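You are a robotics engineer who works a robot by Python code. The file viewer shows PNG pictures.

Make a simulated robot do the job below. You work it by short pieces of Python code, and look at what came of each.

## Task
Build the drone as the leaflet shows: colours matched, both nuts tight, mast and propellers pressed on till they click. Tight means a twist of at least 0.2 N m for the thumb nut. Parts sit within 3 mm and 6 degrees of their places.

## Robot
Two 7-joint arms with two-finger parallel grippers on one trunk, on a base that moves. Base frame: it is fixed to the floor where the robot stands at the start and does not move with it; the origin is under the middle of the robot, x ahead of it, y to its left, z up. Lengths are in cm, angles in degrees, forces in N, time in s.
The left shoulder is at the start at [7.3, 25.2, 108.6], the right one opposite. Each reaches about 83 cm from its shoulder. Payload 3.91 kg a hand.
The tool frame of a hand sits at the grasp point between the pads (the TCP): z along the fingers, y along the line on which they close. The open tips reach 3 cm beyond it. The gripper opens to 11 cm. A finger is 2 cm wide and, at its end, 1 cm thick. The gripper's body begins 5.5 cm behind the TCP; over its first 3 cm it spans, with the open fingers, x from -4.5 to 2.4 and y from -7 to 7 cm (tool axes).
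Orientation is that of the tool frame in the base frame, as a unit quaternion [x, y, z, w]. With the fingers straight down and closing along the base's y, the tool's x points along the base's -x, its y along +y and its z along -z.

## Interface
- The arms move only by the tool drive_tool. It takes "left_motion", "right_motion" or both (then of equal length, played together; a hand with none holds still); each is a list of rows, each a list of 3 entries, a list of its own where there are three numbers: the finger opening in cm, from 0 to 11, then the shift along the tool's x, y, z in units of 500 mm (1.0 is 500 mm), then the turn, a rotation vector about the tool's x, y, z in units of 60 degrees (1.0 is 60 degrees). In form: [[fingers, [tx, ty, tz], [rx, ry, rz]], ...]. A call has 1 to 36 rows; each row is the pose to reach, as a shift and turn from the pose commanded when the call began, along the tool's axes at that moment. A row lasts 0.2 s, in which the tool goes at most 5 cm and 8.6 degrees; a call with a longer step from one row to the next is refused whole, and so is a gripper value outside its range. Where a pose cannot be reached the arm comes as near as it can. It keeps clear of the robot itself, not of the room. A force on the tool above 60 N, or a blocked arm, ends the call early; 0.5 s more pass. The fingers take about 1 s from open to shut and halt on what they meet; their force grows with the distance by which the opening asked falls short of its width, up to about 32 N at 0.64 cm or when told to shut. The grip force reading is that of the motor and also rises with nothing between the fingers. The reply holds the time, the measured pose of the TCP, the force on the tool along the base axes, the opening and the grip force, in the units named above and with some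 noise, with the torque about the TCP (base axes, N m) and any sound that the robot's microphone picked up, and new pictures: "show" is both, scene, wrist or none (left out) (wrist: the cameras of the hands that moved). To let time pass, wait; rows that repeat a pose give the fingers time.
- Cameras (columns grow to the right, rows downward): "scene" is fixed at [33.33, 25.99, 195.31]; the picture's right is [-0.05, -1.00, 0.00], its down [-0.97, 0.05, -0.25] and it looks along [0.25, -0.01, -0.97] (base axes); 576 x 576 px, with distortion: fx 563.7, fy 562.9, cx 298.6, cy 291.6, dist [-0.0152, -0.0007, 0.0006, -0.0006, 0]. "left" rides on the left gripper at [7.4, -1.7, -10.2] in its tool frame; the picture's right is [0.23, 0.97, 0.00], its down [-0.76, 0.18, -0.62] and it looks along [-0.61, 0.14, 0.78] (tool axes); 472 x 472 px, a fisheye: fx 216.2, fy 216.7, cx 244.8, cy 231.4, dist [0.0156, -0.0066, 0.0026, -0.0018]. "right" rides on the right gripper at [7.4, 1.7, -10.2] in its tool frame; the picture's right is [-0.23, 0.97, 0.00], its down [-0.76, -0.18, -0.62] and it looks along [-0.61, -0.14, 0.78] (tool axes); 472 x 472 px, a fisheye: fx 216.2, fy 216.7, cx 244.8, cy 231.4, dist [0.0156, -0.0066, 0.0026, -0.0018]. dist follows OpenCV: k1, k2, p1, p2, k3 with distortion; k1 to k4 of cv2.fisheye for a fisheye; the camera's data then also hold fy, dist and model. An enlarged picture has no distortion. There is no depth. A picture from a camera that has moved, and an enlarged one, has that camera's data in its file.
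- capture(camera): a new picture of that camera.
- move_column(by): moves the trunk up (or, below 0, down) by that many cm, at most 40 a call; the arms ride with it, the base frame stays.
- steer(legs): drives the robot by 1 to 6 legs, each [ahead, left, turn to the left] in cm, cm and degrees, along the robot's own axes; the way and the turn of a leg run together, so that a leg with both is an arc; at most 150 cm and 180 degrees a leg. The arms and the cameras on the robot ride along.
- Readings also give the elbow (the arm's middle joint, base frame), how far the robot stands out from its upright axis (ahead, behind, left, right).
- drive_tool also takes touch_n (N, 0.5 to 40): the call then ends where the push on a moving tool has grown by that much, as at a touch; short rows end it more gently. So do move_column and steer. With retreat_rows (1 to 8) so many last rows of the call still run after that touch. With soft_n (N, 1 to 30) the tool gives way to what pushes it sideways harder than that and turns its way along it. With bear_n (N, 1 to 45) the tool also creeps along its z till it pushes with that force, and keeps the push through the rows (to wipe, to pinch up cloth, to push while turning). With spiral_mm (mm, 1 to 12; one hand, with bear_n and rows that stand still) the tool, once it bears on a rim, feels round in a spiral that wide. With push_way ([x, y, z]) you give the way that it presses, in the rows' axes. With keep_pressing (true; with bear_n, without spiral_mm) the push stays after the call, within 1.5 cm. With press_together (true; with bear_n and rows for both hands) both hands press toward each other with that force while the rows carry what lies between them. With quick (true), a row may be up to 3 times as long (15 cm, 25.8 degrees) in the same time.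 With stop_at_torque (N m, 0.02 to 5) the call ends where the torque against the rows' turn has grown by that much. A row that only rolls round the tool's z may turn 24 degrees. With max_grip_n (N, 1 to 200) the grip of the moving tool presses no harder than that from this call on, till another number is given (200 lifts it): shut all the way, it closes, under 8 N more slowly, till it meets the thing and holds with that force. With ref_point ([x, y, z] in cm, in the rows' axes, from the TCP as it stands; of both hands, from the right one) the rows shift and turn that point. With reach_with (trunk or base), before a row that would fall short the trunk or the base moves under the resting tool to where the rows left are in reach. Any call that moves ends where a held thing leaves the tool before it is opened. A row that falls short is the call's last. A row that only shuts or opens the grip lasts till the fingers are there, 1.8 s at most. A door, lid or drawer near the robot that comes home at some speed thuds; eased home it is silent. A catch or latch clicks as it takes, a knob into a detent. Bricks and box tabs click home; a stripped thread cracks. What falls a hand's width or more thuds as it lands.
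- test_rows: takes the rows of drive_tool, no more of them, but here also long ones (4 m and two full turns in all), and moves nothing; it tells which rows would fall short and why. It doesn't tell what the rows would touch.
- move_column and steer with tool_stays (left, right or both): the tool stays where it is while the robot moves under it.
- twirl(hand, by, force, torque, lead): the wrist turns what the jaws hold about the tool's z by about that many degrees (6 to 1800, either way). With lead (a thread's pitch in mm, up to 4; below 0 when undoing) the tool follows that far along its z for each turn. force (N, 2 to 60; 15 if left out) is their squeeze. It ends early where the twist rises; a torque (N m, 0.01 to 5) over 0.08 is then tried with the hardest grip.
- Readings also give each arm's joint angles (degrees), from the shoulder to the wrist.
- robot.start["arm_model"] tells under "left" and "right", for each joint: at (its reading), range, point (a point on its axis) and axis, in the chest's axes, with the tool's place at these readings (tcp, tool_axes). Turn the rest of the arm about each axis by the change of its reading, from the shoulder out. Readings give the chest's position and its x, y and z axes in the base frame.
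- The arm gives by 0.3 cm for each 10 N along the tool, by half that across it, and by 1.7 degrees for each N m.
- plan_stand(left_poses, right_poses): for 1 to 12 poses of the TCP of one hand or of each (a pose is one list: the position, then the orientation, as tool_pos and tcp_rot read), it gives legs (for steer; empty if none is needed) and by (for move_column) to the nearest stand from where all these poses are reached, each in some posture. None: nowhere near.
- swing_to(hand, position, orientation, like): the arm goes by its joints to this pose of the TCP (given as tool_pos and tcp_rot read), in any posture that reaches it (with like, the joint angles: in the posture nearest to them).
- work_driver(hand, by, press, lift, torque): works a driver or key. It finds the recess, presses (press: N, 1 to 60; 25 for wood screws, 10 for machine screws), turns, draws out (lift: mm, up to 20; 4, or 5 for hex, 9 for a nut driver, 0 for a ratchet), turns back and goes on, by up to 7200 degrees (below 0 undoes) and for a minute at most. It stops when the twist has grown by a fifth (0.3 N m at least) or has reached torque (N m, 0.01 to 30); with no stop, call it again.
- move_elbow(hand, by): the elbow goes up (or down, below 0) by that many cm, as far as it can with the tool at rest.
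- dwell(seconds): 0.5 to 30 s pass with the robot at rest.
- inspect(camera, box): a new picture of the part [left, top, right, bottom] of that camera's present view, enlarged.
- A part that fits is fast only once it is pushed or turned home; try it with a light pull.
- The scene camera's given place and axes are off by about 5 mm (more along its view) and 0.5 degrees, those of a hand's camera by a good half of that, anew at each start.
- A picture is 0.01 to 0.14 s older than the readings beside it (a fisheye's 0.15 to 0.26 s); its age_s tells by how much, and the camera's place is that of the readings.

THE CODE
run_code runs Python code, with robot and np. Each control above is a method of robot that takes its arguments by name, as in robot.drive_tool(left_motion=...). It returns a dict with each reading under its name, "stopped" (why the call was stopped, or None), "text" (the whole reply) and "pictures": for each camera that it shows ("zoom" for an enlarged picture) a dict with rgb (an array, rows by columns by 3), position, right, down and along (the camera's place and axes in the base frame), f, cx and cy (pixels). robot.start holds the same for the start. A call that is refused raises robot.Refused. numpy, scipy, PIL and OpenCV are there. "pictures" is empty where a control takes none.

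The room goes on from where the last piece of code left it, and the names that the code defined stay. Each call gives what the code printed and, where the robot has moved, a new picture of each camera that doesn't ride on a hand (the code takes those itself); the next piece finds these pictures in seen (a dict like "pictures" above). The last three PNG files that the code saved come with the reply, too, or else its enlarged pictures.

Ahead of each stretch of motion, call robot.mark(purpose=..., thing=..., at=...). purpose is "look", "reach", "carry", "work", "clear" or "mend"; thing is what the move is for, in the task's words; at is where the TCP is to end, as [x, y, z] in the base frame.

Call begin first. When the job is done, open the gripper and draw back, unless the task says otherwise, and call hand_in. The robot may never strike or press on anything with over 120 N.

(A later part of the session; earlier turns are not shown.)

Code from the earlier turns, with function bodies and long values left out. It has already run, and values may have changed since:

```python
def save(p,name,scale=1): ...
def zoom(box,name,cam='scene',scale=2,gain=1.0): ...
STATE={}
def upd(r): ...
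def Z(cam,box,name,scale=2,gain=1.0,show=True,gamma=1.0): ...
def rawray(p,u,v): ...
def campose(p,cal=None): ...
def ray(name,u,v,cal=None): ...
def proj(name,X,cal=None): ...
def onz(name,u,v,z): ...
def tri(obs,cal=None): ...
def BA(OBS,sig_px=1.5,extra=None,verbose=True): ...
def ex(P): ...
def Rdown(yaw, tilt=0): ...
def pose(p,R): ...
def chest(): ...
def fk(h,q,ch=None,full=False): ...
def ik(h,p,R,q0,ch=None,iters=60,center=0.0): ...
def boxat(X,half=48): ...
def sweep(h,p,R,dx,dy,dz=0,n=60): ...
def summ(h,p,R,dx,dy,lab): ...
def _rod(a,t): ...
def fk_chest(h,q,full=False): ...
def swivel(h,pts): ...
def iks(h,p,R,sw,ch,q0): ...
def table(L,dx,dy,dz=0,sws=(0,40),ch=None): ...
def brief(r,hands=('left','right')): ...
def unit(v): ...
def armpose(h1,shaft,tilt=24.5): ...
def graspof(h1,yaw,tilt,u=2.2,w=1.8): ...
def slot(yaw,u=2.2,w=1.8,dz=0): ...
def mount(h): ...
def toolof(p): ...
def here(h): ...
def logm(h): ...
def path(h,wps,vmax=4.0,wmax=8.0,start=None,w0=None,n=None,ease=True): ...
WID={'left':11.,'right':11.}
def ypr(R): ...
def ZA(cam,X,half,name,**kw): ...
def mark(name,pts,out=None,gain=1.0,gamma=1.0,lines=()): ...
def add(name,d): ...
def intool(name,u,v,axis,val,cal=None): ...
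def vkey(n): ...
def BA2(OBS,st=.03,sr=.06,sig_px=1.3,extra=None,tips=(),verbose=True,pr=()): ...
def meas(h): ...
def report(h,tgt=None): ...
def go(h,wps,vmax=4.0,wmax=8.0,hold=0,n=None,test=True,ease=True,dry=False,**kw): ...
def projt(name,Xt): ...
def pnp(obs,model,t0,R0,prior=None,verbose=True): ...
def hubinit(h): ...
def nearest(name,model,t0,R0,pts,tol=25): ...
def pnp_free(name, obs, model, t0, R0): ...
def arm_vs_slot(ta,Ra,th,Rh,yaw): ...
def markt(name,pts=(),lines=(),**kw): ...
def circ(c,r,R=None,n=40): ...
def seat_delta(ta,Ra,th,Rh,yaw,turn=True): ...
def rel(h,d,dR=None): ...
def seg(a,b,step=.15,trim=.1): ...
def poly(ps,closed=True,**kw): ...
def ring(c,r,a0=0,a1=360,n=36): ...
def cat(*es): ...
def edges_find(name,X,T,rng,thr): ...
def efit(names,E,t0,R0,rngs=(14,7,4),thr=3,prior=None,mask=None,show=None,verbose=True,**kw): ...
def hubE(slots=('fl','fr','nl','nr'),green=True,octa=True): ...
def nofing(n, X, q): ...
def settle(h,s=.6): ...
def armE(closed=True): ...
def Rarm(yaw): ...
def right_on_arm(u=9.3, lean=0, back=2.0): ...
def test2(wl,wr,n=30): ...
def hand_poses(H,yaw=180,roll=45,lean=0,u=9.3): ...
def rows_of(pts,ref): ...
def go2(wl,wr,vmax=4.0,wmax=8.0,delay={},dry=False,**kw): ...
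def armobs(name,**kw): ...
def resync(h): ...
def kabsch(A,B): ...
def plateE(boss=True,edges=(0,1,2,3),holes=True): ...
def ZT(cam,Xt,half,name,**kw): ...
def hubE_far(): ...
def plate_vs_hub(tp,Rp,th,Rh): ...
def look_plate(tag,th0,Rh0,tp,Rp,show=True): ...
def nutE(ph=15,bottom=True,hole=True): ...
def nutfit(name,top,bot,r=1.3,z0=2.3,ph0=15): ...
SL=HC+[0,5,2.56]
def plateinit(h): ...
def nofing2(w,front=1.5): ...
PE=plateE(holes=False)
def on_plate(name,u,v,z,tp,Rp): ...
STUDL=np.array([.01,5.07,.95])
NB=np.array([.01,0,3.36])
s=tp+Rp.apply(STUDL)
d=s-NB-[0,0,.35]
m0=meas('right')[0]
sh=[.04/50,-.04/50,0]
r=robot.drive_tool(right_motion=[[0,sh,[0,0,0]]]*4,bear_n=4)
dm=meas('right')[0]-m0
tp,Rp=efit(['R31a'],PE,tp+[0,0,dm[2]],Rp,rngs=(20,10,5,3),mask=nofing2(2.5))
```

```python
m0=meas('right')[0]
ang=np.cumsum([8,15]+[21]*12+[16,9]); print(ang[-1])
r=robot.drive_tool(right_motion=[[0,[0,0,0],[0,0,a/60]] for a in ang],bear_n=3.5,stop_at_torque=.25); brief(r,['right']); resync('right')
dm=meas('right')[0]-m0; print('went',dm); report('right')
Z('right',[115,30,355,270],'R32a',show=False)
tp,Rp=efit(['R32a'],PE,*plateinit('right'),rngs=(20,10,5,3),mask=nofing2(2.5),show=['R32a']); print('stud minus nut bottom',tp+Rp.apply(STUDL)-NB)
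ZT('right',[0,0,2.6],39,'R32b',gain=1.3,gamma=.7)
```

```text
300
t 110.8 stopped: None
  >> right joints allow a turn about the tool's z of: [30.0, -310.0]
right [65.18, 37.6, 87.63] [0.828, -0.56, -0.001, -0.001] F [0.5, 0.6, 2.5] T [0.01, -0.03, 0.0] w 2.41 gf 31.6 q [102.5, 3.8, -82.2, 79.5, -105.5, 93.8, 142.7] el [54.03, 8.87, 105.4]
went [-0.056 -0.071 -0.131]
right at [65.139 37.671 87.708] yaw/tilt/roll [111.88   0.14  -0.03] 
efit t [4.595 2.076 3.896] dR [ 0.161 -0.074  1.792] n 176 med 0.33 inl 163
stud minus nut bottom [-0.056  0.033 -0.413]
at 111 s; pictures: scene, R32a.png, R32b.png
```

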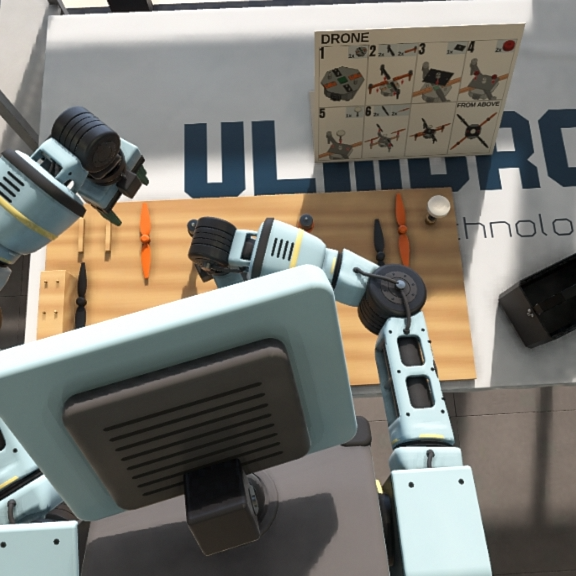

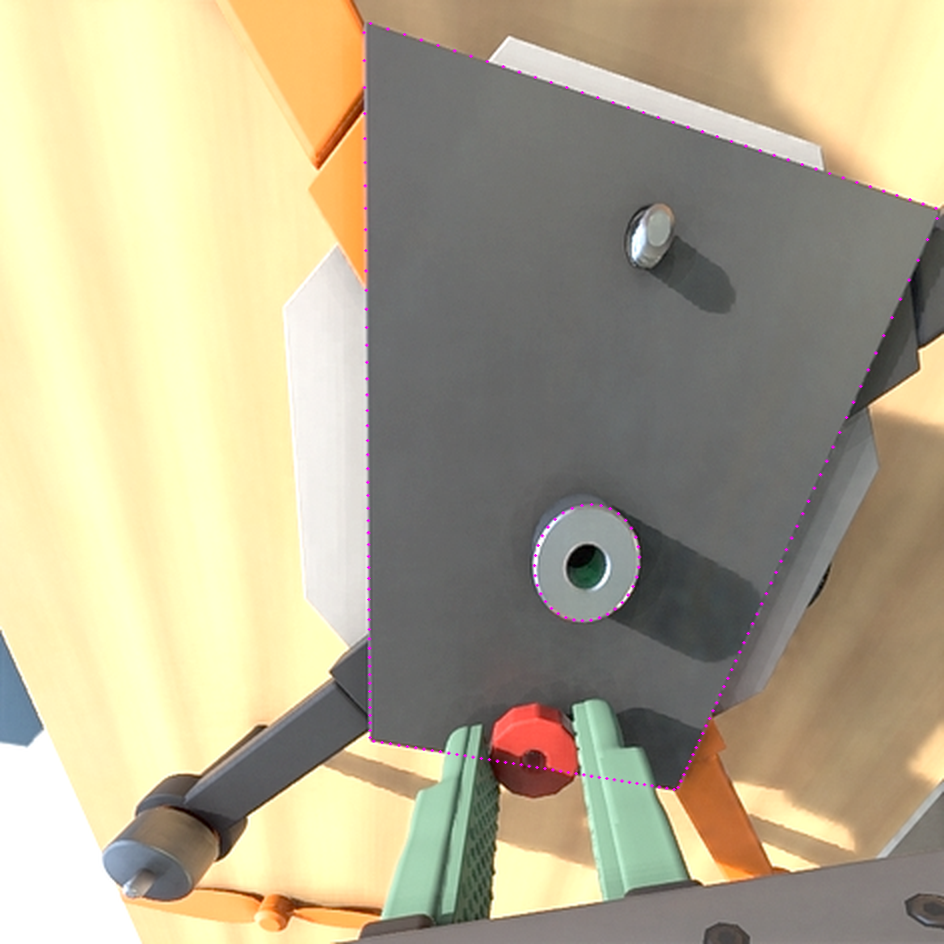

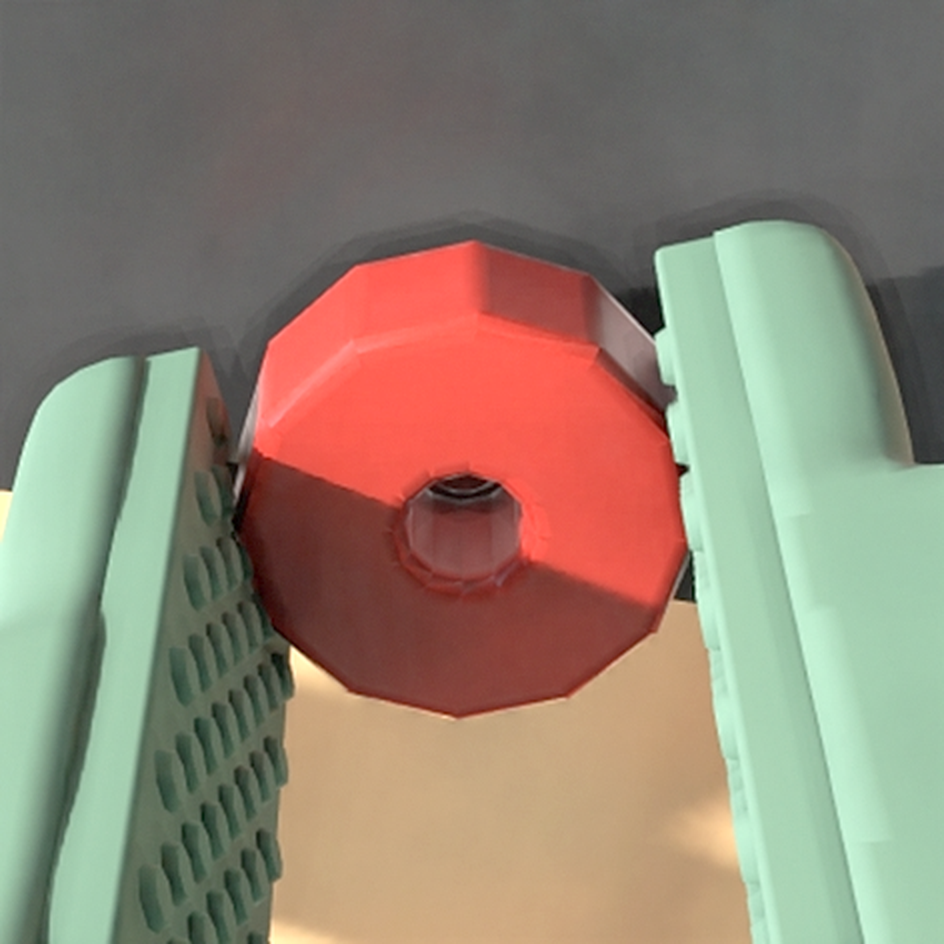

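```python
m0=meas('right')[0]
r=robot.twirl(hand='right',by=1800,force=15,torque=.35,lead=1.0); brief(r,['right']); resync('right'); WID['right']=STATE['right_width']
dm=meas('right')[0]-m0; print('went',dm); report('right')
Z('right',[115,30,355,270],'R33a',show=False)
tp,Rp=efit(['R33a'],PE,*plateinit('right'),rngs=(20,10,5,3),mask=nofing2(3.3),show=['R33a']); print('stud in tool',tp+Rp.apply(STUDL))
ZT('right',[0,0,2.6],39,'R33b',gain=1.3,gamma=.7); ZA('left',SL+[0,0,1.],39,'L33',gain=1.2,gamma=.75)
```

```text
t 178.5 stopped: None
  >> left_mean force: [-0.1, -0.08, 0.16]
  >> right_mean force: [0.19, -0.04, 0.16]
  >> fingers rolled: 1090.0
  >> strokes: 7
right [65.16, 37.76, 87.39] [0.772, -0.635, 0.003, 0.002] F [-0.5, -0.2, -0.6] T [-0.01, 0.02, 0.0] w 3.86 gf 0.0 q [99.1, 3.0, -78.0, 79.1, -109.9, 97.1, 152.3] el [53.38, 9.18, 103.73]
went [ 0.089  0.083 -0.221]
right at [65.227 37.755 87.487] yaw/tilt/roll [101.03  -0.31  -0.04] 
efit t [4.954 0.978 3.645] dR [ 0.037 -0.005 -0.23 ] n 177 med 0.37 inl 166
stud in tool [-0.019  0.018  2.668]
at 179 s; pictures: scene, R33a.png, R33b.png, L33.png
```

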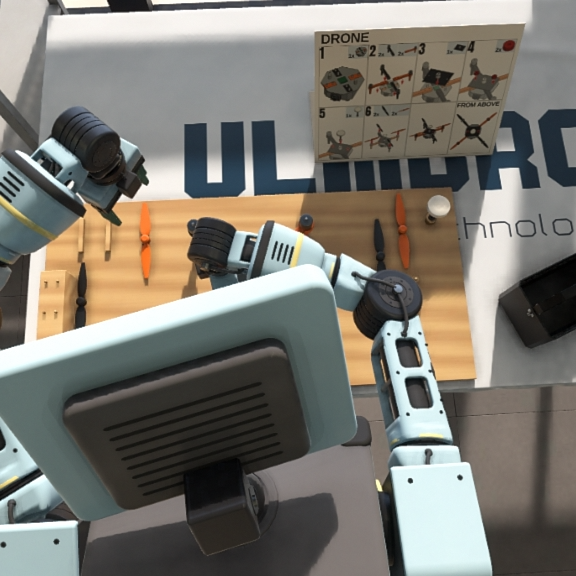

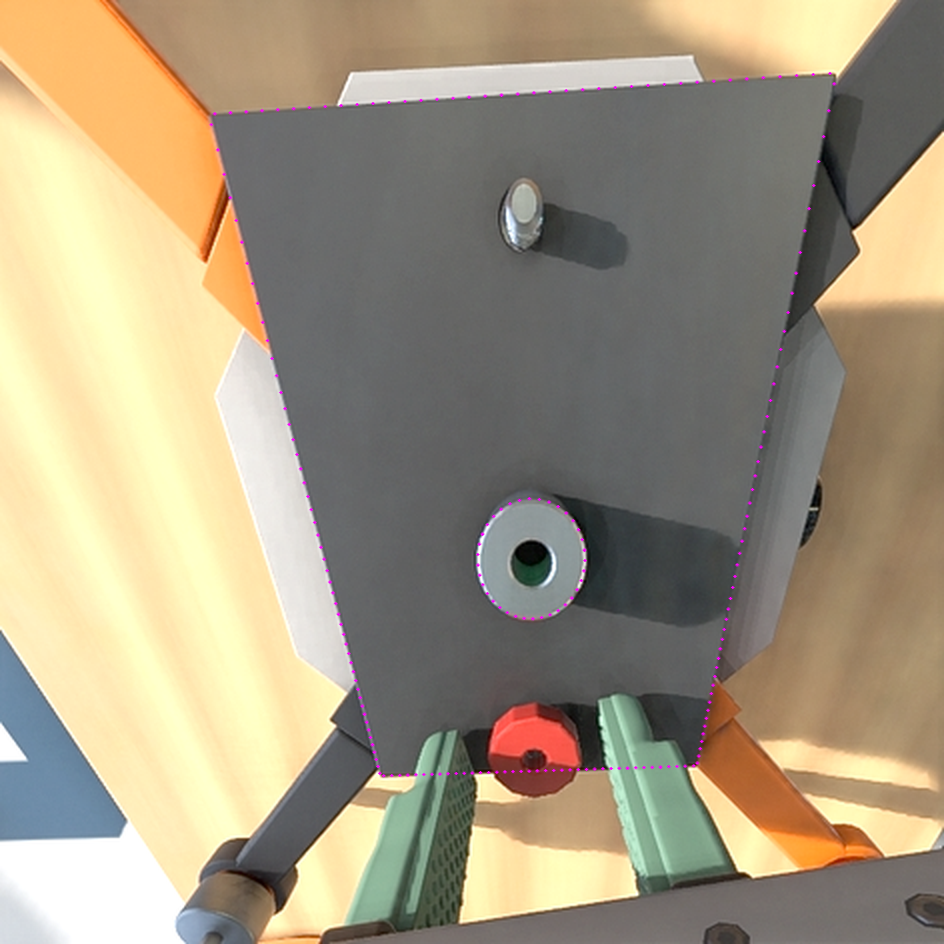

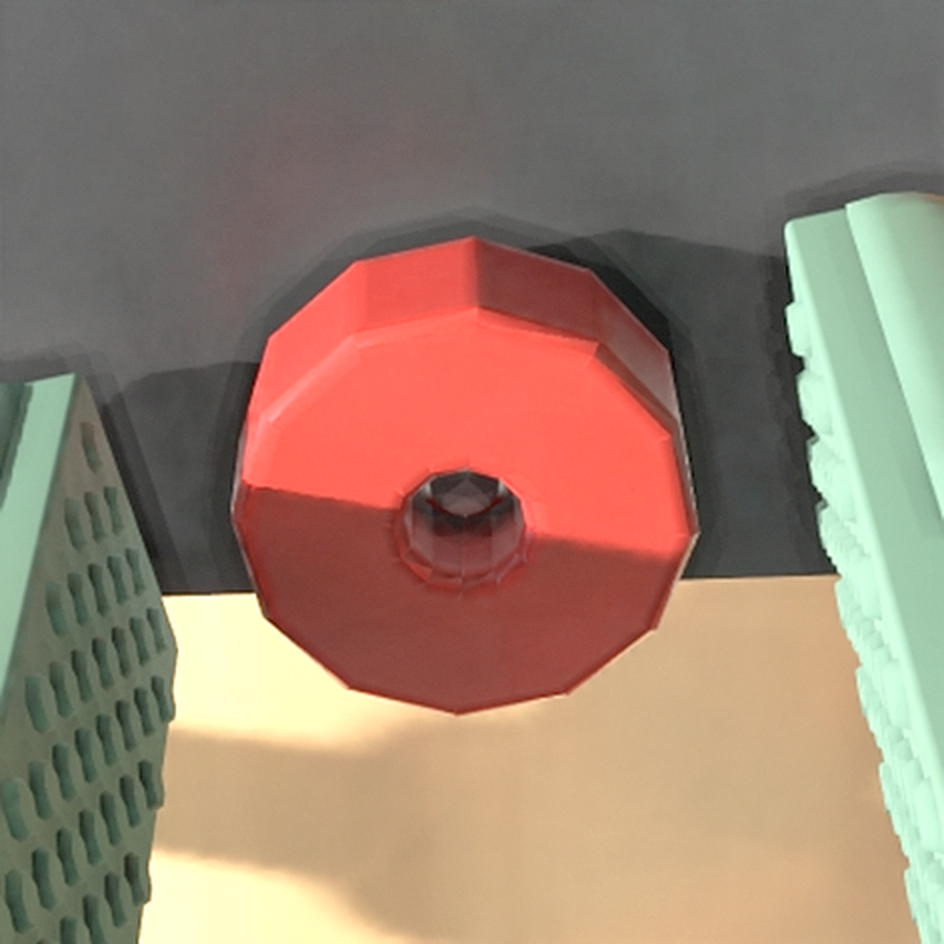

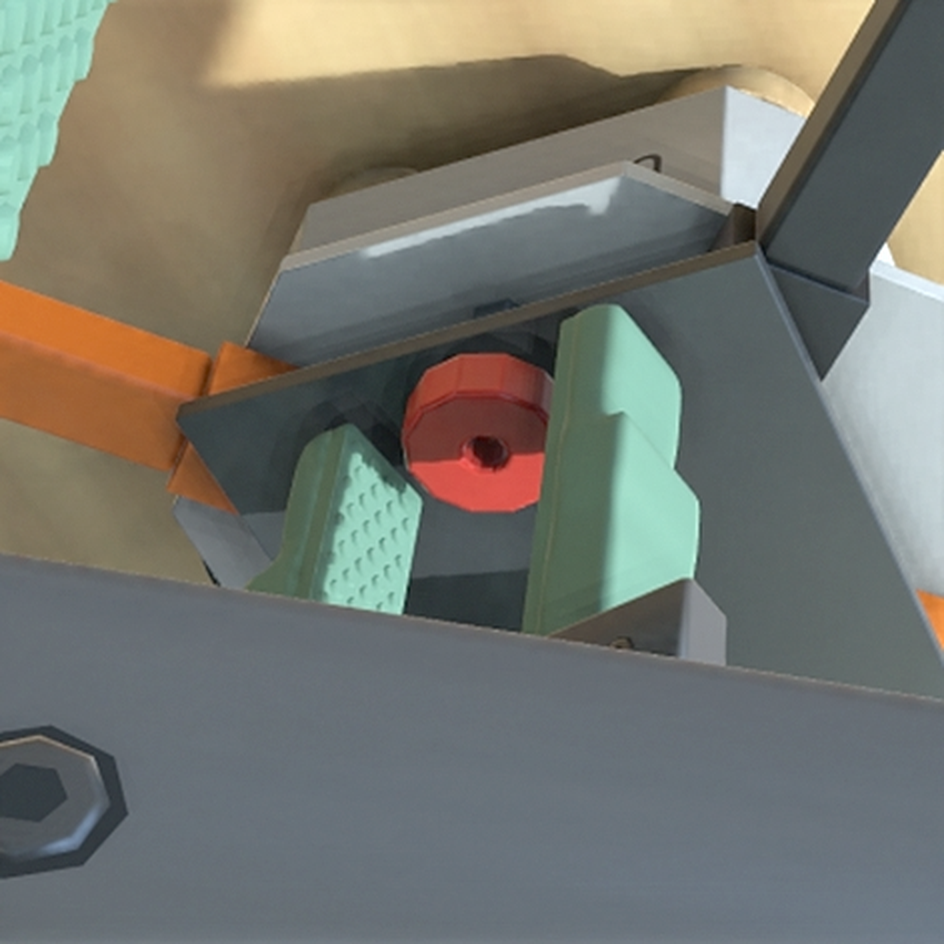

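```python
m0=meas('right')[0]
r=robot.twirl(hand='right',by=1440,force=15,torque=.35,lead=1.0); brief(r,['right']); resync('right'); WID['right']=STATE['right_width']
dm=meas('right')[0]-m0; print('went',dm); report('right')
Z('right',[115,30,355,270],'R34a',show=False)
tp,Rp=efit(['R34a'],PE,*plateinit('right'),rngs=(20,10,5,3),mask=nofing2(3.3),show=['R34a']); print('stud in tool',tp+Rp.apply(STUDL))
ZT('right',[0,0,2.6],39,'R34b',gain=1.3,gamma=.7); ZA('left',SL+[0,0,1.],39,'L34',gain=1.2,gamma=.75)
```

```text
t 246.6 stopped: it turns too hard, or the strokes slip, at about 0.30 N m
  >> left_mean force: [-0.02, -0.11, -0.04]
  >> right_mean force: [0.0, 0.01, -0.03]
  >> fingers rolled: 801.0
  >> strokes: 7
  >> stopped: it turns too hard, or the strokes slip, at about 0.30 N m
right [65.02, 37.71, 87.4] [0.997, 0.079, 0.003, 0.0] F [0.6, -0.3, -0.7] T [0.03, -0.03, -0.02] w 3.85 gf 0.1 q [103.6, 4.0, -84.2, 79.6, -104.3, 92.1, 66.0] el [54.31, 8.65, 105.85]
went [-0.13   0.018 -0.016]
right at [65.098 37.773 87.471] yaw/tilt/roll [-170.99   -0.25   -0.04] 
efit t [-0.846  4.902  3.521] dR [ 0.096 -0.732  0.166] n 101 med 0.31 inl 98
stud in tool [-0.011 -0.101  2.58 ]
at 247 s; pictures: scene, R34a.png, R34b.png, L34.png
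```

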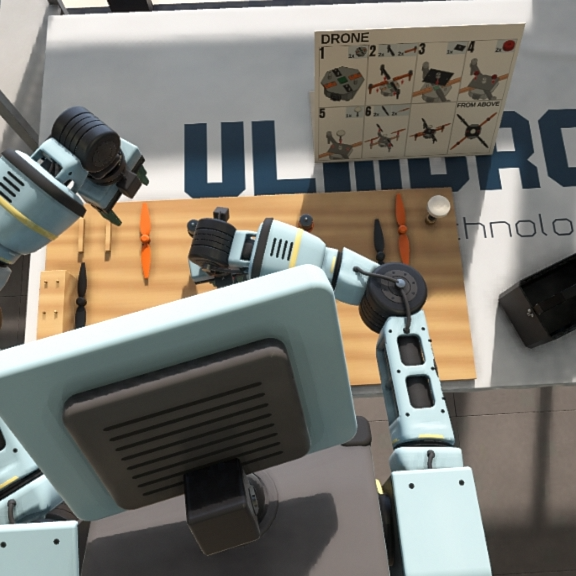

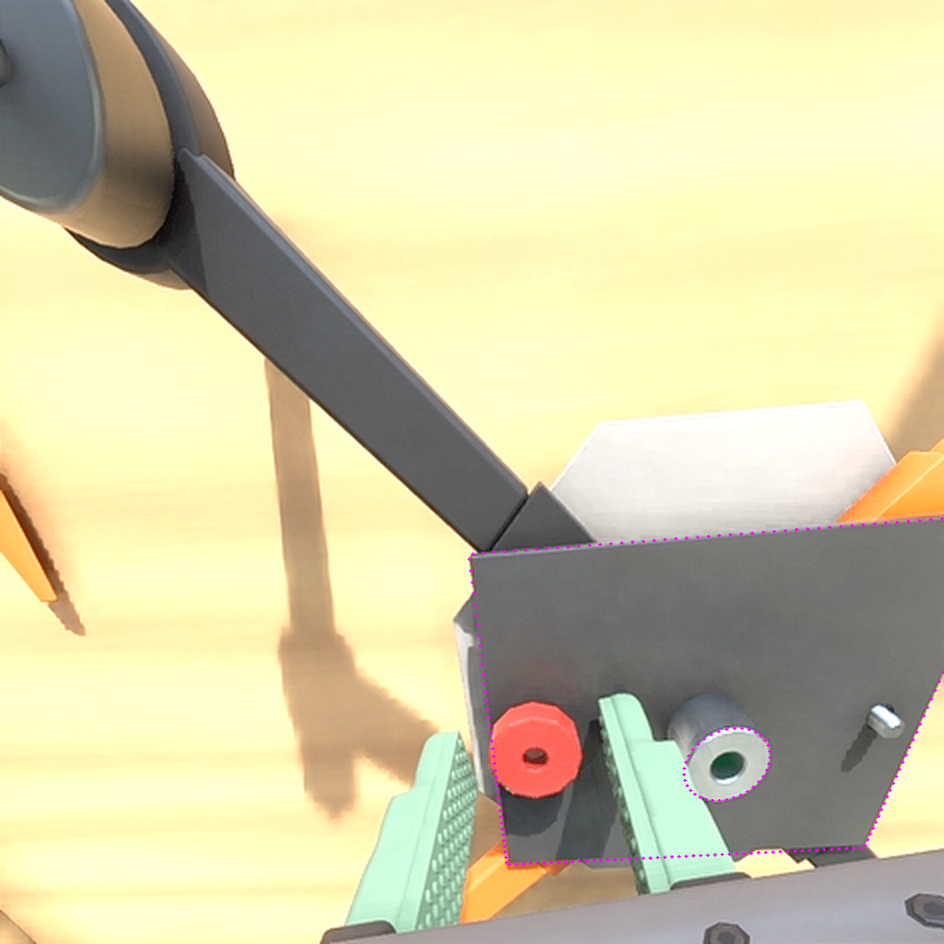

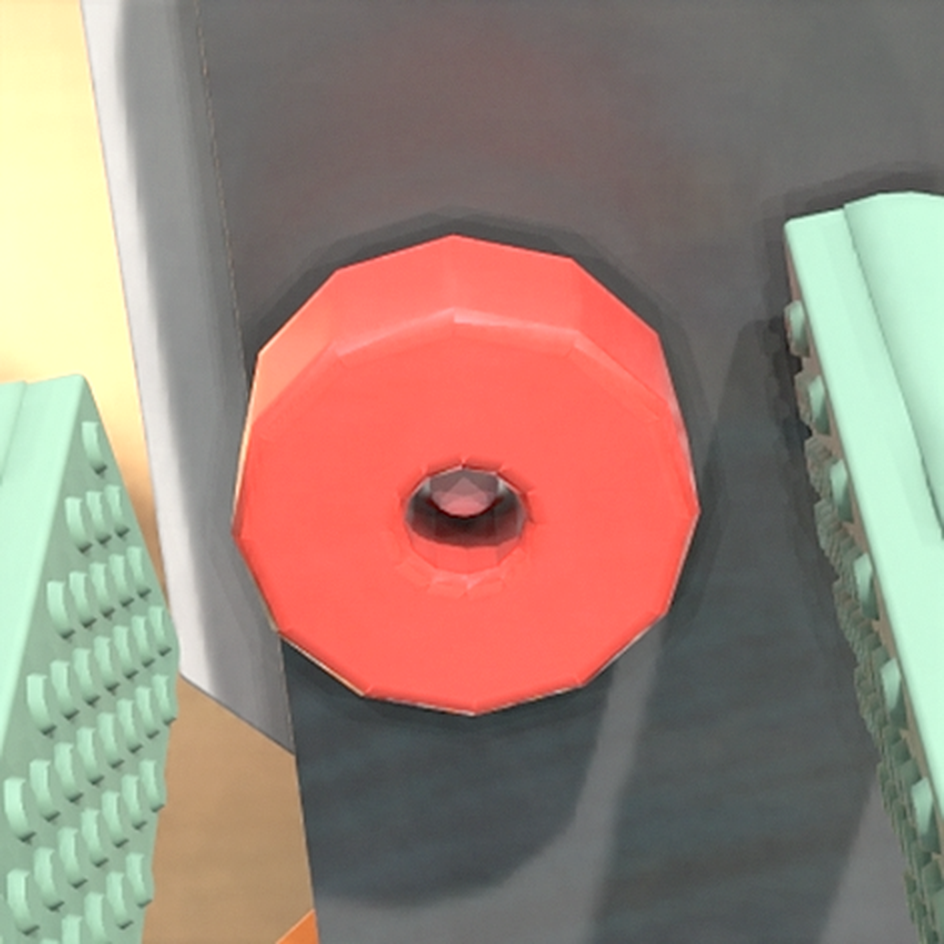

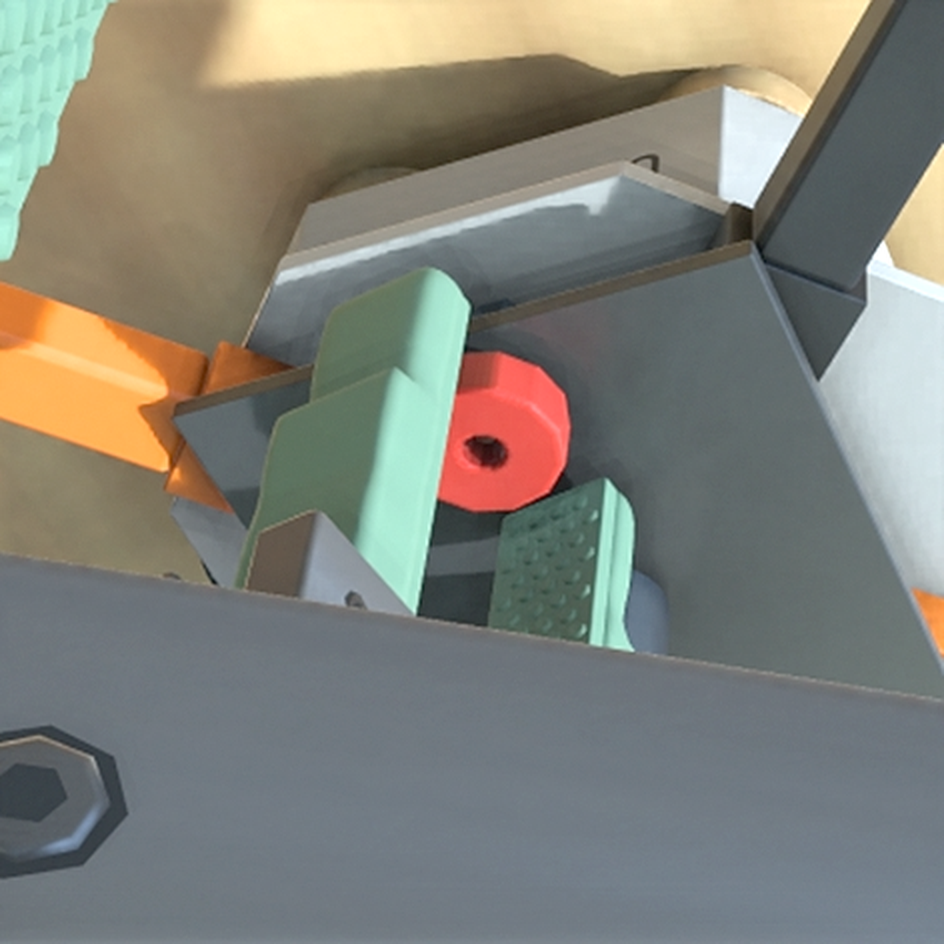

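```python
# sun from the hub's pins and studs in the first scene picture
a=onz('hub',712,832,82.37)-onz('hub',734,682,83.46); print(a)
# nut on the board (scene and right camera)
c=onz('S_nuts',473,698,77.7)
for uv in [(444,928),(430,926),(460,926)]: print('scene',onz('S_nuts',*uv,76.3)-c)
c=onz('R25',273,547,77.7)
for uv in [(65,612),(68,640),(82,670),(110,690),(140,698)]: print('R25',onz('R25',*uv,76.3)-c)
xn=nutfit('R34b',{0:(454,309),1:(580,333),3:(700,512),4:(669,610),5:(582,686),6:(475,715),7:(364,694),8:(278,630),9:(233,531)},{0:(455,236),1:(572,259),2:(656,335),11:(336,270),10:(259,355)},1.295)
c=Rp.inv().apply(xn[:3]-tp); print('nut rim on plate',c)
for uv in [(420,908),(370,905),(470,900),(320,890),(530,872)]: print(on_plate('R34b',*uv,0,tp,Rp)-c)
print(on_plate('R34a',848,767,0,tp,Rp))
```

```text
[-2.343  0.51  -1.09 ]
scene [-3.839  0.641 -1.4  ]
scene [-3.791  0.886 -1.4  ]
scene [-3.817  0.355 -1.4  ]
R25 [-3.449  1.472 -1.4  ]
R25 [-3.747  1.173 -1.4  ]
R25 [-3.945  0.728 -1.4  ]
R25 [-3.857  0.221 -1.4  ]
R25 [-3.598 -0.193 -1.4  ]
r 1.295 rim centre [ 0.008 -0.002  2.177] phase 9.8 wall 0.874 rms 1.51
nut rim on plate [0.038 4.974 1.354]
[-3.796  0.51  -1.354]
[-3.747  0.853 -1.354]
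[-3.748  0.162 -1.354]
[-3.594  1.185 -1.354]
[-3.53  -0.26  -1.354]
[-1.627 -4.683  0.   ]
at 247 s; pictures: none, as the robot has not moved
```

```python
rows=[[3.2,[0,0,0],[0,0,-5/60]],[0,[0,0,0],[0,0,-5/60]]]
r=robot.drive_tool(right_motion=rows,max_grip_n=200); brief(r,['right'])
r=robot.drive_tool(right_motion=[[0,[0,0,0],[0,0,a/60]] for a in(2,4,6,8,10,10,10)],stop_at_torque=.4); brief(r,['right']); resync('right'); WID['right']=0
ZT('right',[0,0,2.6],39,'R35b',gain=1.0,gamma=1)
```

```text
t 247.3 stopped: None
  >> right joints allow a turn about the tool's z of: [120.0, -230.0]
right [65.02, 37.71, 87.4] [0.993, 0.121, 0.003, -0.002] F [0.1, 0.0, 1.2] T [0.01, -0.01, -0.1] w 2.44 gf 31.8 q [103.8, 4.0, -84.5, 79.7, -104.0, 91.8, 61.1] el [54.2, 8.84, 106.16]
t 250.0 stopped: None
  >> left_mean force: [-0.2, -0.05, -0.19]
  >> right_mean force: [0.06, 0.26, 0.3]
  >> right joints allow a turn about the tool's z of: [110.0, -240.0]
right [65.09, 37.68, 87.43] [0.999, 0.039, 0.003, -0.001] F [0.9, -0.8, 0.4] T [-0.02, -0.05, 0.25] w 2.45 gf 32.1 q [103.3, 4.1, -83.9, 80.0, -104.7, 92.3, 70.7] el [54.27, 8.58, 105.92]
at 250 s; pictures: scene, R35b.png
```

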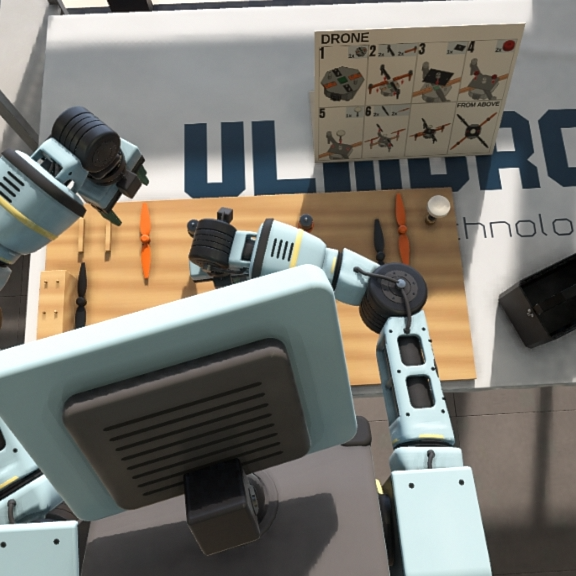

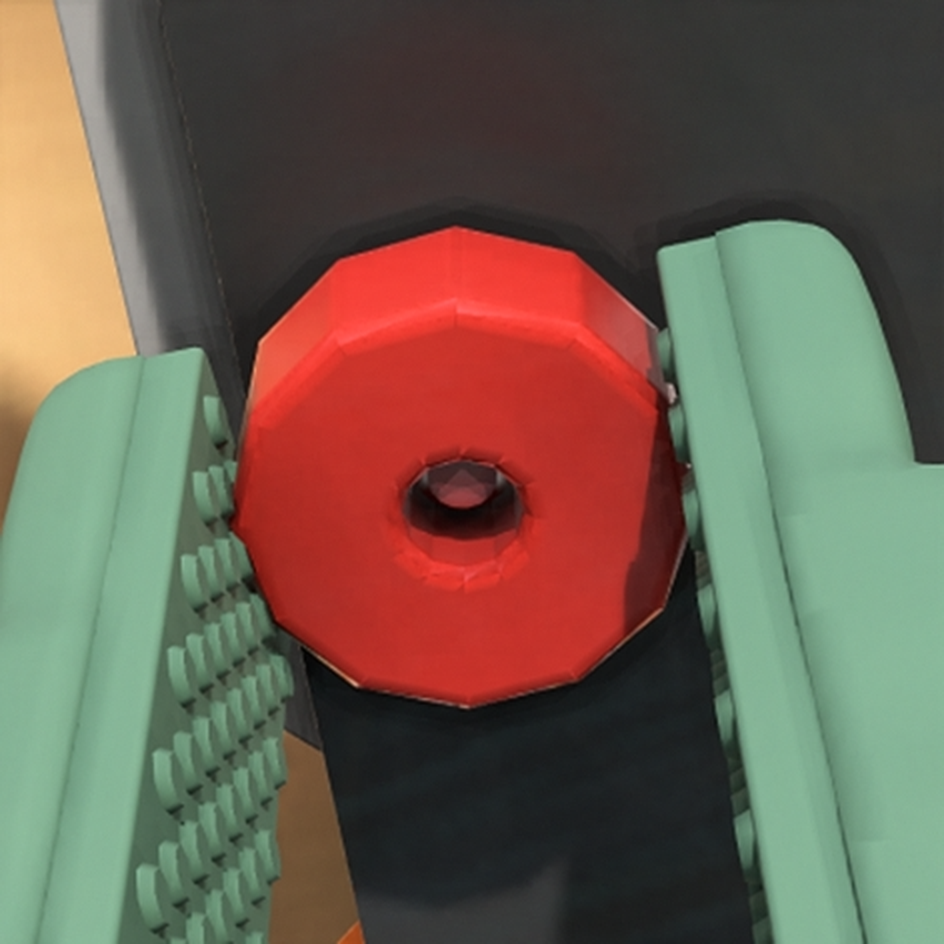

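```python
def nut_on_plate(xn,tp,Rp):
    v=Rp.inv().apply([np.cos(np.radians(xn[3])),np.sin(np.radians(xn[3])),0]); return Rp.inv().apply(xn[:3]-tp),np.degrees(np.arctan2(v[1],v[0]))%30
print('before',nut_on_plate(xn,tp,Rp))
Z('right',[115,30,355,270],'R35a',show=False)
tp,Rp=efit(['R35a'],PE,*plateinit('right'),rngs=(20,10,5,3),mask=nofing2(2.5))
xn=nutfit('R35b',{0:(456,299),1:(581,326),4:(664,611),5:(577,682),6:(468,709),7:(359,686),8:(276,622),11:(333,328)},{0:(456,227),1:(574,251),11:(337,260),10:(260,342)},1.295)
print('now',nut_on_plate(xn,tp,Rp)); t,R=meas('right'); print((R*Rp).as_euler('ZYX',degrees=True))
ZA('left',SL+[0,0,1.],39,'L35',gain=1.2,gamma=.75)
```

```text
before (array([0.038, 4.974, 1.354]), np.float64(29.32819640827215))
efit t [-0.424  4.989  3.557] dR [-0.082 -0.295 -0.281] n 121 med 0.26 inl 113
r 1.295 rim centre [ 0.088 -0.     2.119] phase 10.9 wall 0.884 rms 2.33
now (array([0.136, 5.006, 1.465]), np.float64(23.20747396402124))
[ 0.281  0.288 -0.105]
at 250 s; pictures: L35.png
```

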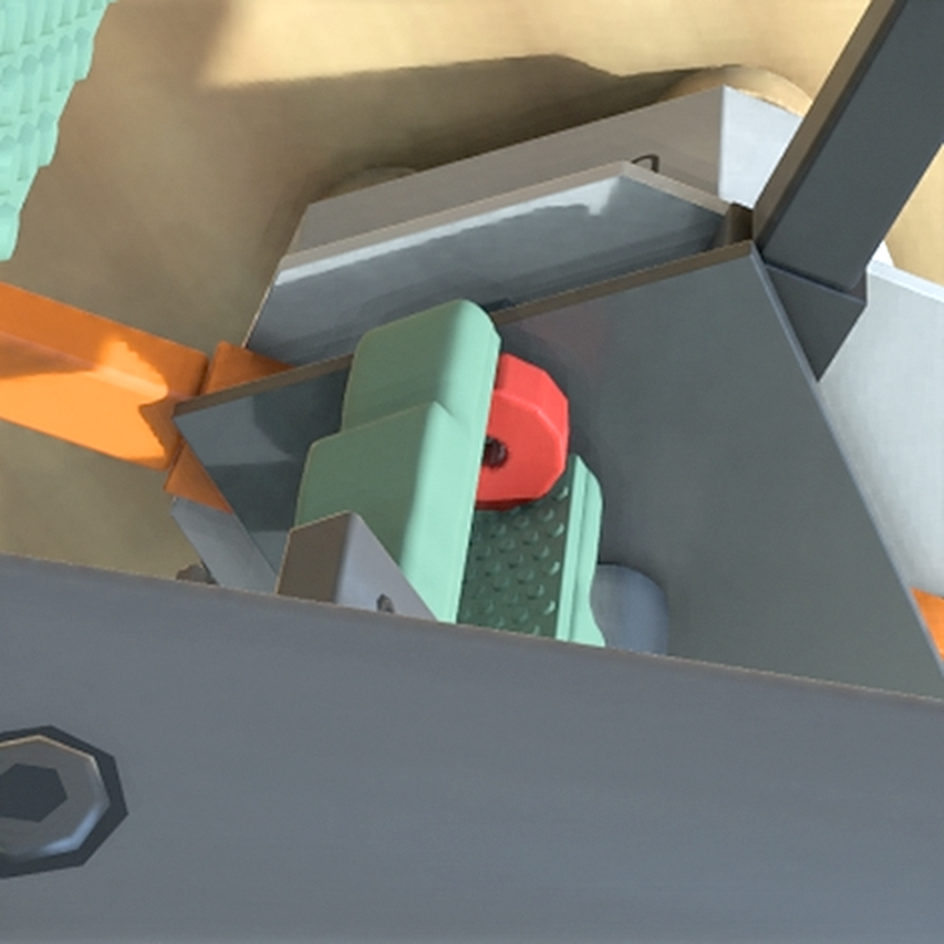

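```python
r=robot.drive_tool(right_motion=[[0,[0,0,0],[0,0,a/60]] for a in(1.5,3,4.5,6,7.5,9,9,9)],stop_at_torque=.15); brief(r,['right']); resync('right')
ZT('right',[0,0,2.6],39,'R36b',gain=1.0,gamma=1); report('right')
```

```text
t 251.0 stopped: stopped in row 3 (right hand): the torque grew by the amount asked; the commanded pose is now the measured one
  >> right joints allow a turn about the tool's z of: [100.0, -240.0]
  >> stopped in row 3 (right hand): the torque grew by the amount asked; the commanded pose is now the measured one
right [65.09, 37.69, 87.43] [1.0, 0.021, 0.003, -0.001] F [-0.4, 0.6, -0.7] T [-0.02, 0.0, -0.02] w 2.45 gf 31.9 q [103.2, 4.1, -83.7, 80.0, -104.8, 92.4, 72.7] el [54.3, 8.62, 105.67]
right at [65.1   37.711 87.45 ] yaw/tilt/roll [-177.58   -0.31   -0.13]
at 251 s; pictures: scene, R36b.png
```

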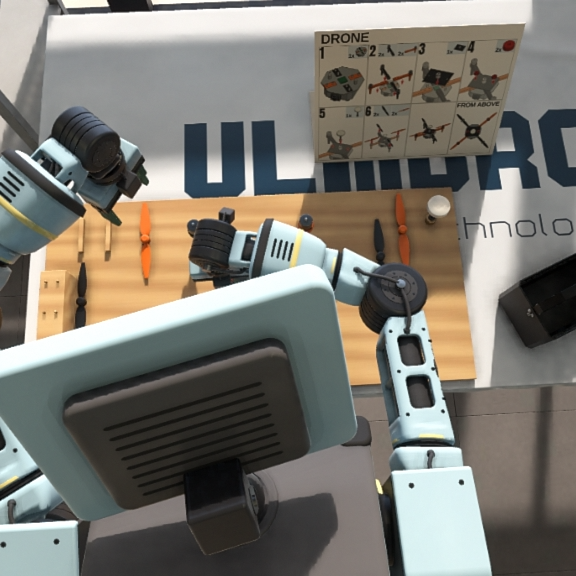

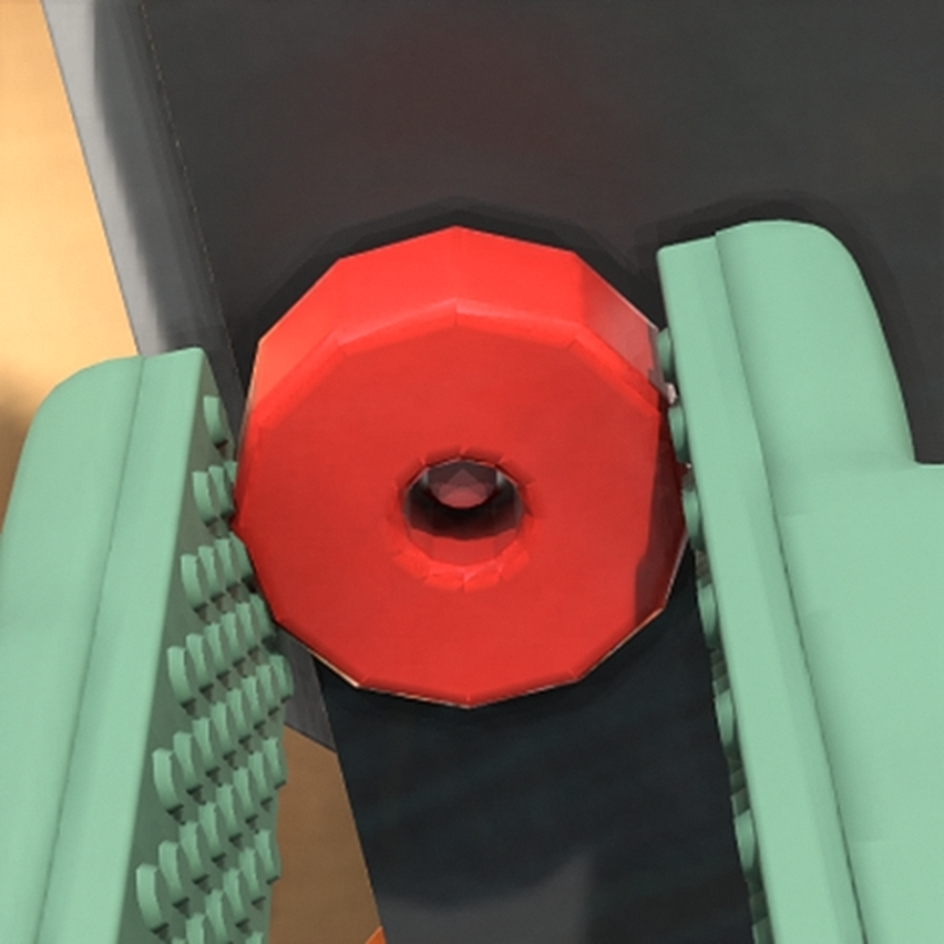

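```python
y0=ypr(meas('right')[1])[0]
r=robot.drive_tool(right_motion=[[0,[0,0,0],[0,0,a/60]] for a in(.7,1.4,2,2,2)]); brief(r,['right']); print('turned',y0-ypr(meas('right')[1])[0])
ZT('right',[0,0,2.6],39,'R37b',gain=1.0,gamma=1)
```

```text
t 252.0 stopped: None
  >> left_mean force: [-0.14, 0.07, 0.04]
  >> right_mean force: [-0.36, -2.28, -0.17]
  >> right joints allow a turn about the tool's z of: [100.0, -240.0]
right [65.09, 37.69, 87.42] [1.0, 0.011, 0.003, -0.001] F [-0.9, -3.2, 0.3] T [0.04, -0.01, 0.25] w 2.45 gf 32.3 q [103.2, 4.0, -83.7, 79.9, -104.9, 92.5, 73.8] el [54.3, 8.62, 105.67]
turned 1.1199999999999761
at 252 s; pictures: scene, R37b.png
```

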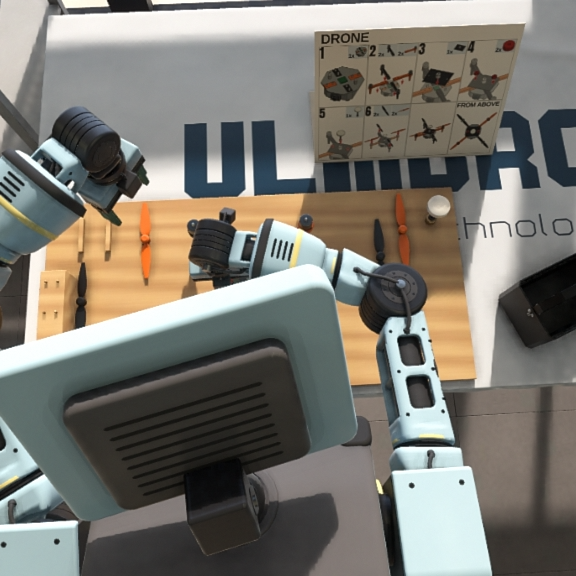

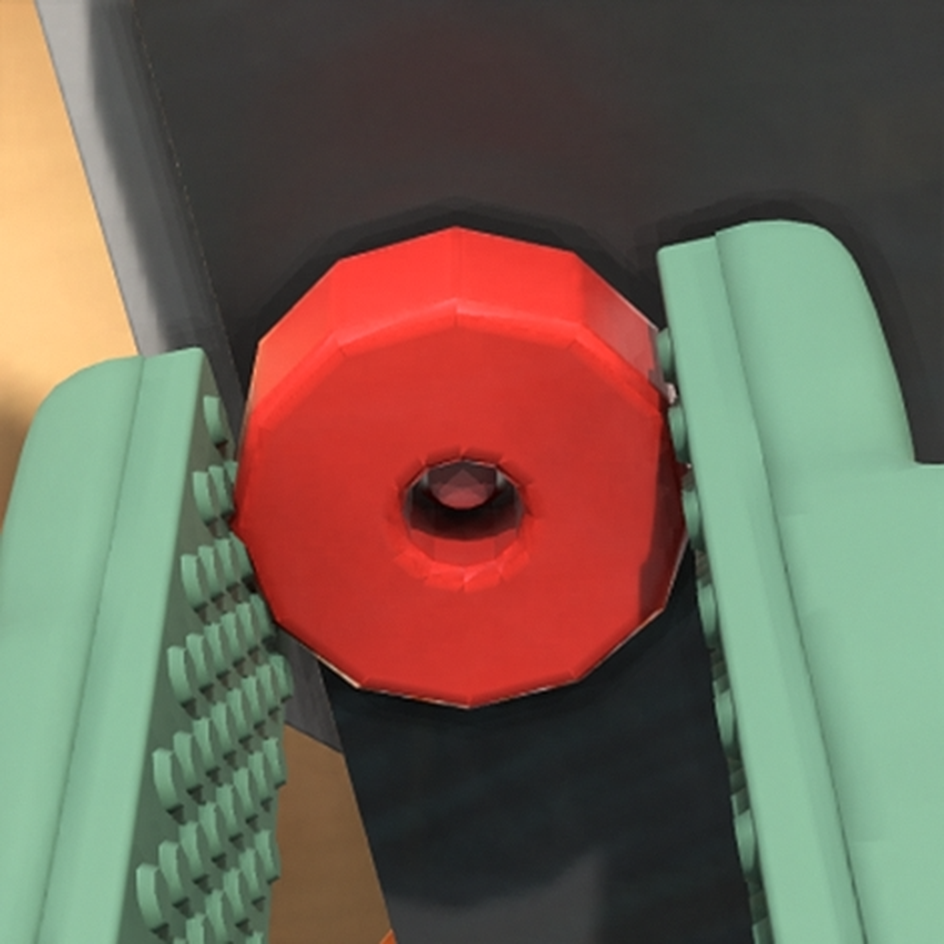

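```python
y0=ypr(meas('right')[1])[0]
r=robot.drive_tool(right_motion=[[0,[0,0,0],[0,0,a/60]] for a in(2.5,5,7.5,10,12.5,15,15,15)]); brief(r,['right']); print('turned',y0-ypr(meas('right')[1])[0]); resync('right')
ZT('right',[0,0,2.6],39,'R38b',gain=1.0,gamma=1)
Z('right',[115,30,355,270],'R38a',show=False)
tp,Rp=efit(['R38a'],PE,*plateinit('right'),rngs=(20,10,5,3),mask=nofing2(2.5)); t,R=meas('right'); print(t+R.apply(tp),(R*Rp).as_euler('ZYX',degrees=True))
ZA('left',SL+[0,0,1.],39,'L38',gain=1.2,gamma=.75)
```

```text
t 253.7 stopped: None
  >> left_mean force: [-0.45, 0.2, 0.25]
  >> right_mean force: [0.11, 0.17, 0.58]
  >> right joints allow a turn about the tool's z of: [90.0, -260.0]
right [65.2, 37.73, 87.36] [0.993, -0.12, 0.005, 0.0] F [0.0, -0.7, 1.0] T [0.0, -0.04, 0.26] w 2.45 gf 31.9 q [102.4, 3.8, -82.7, 79.8, -105.9, 93.4, 88.6] el [53.95, 8.82, 105.19]
turned -344.87
efit t [1.098 4.89  3.577] dR [-0.524  0.038 -0.587] n 105 med 0.25 inl 104
[65.137 32.721 83.867] [ 0.582  0.091 -0.523]
at 254 s; pictures: scene, R38b.png, L38.png
```

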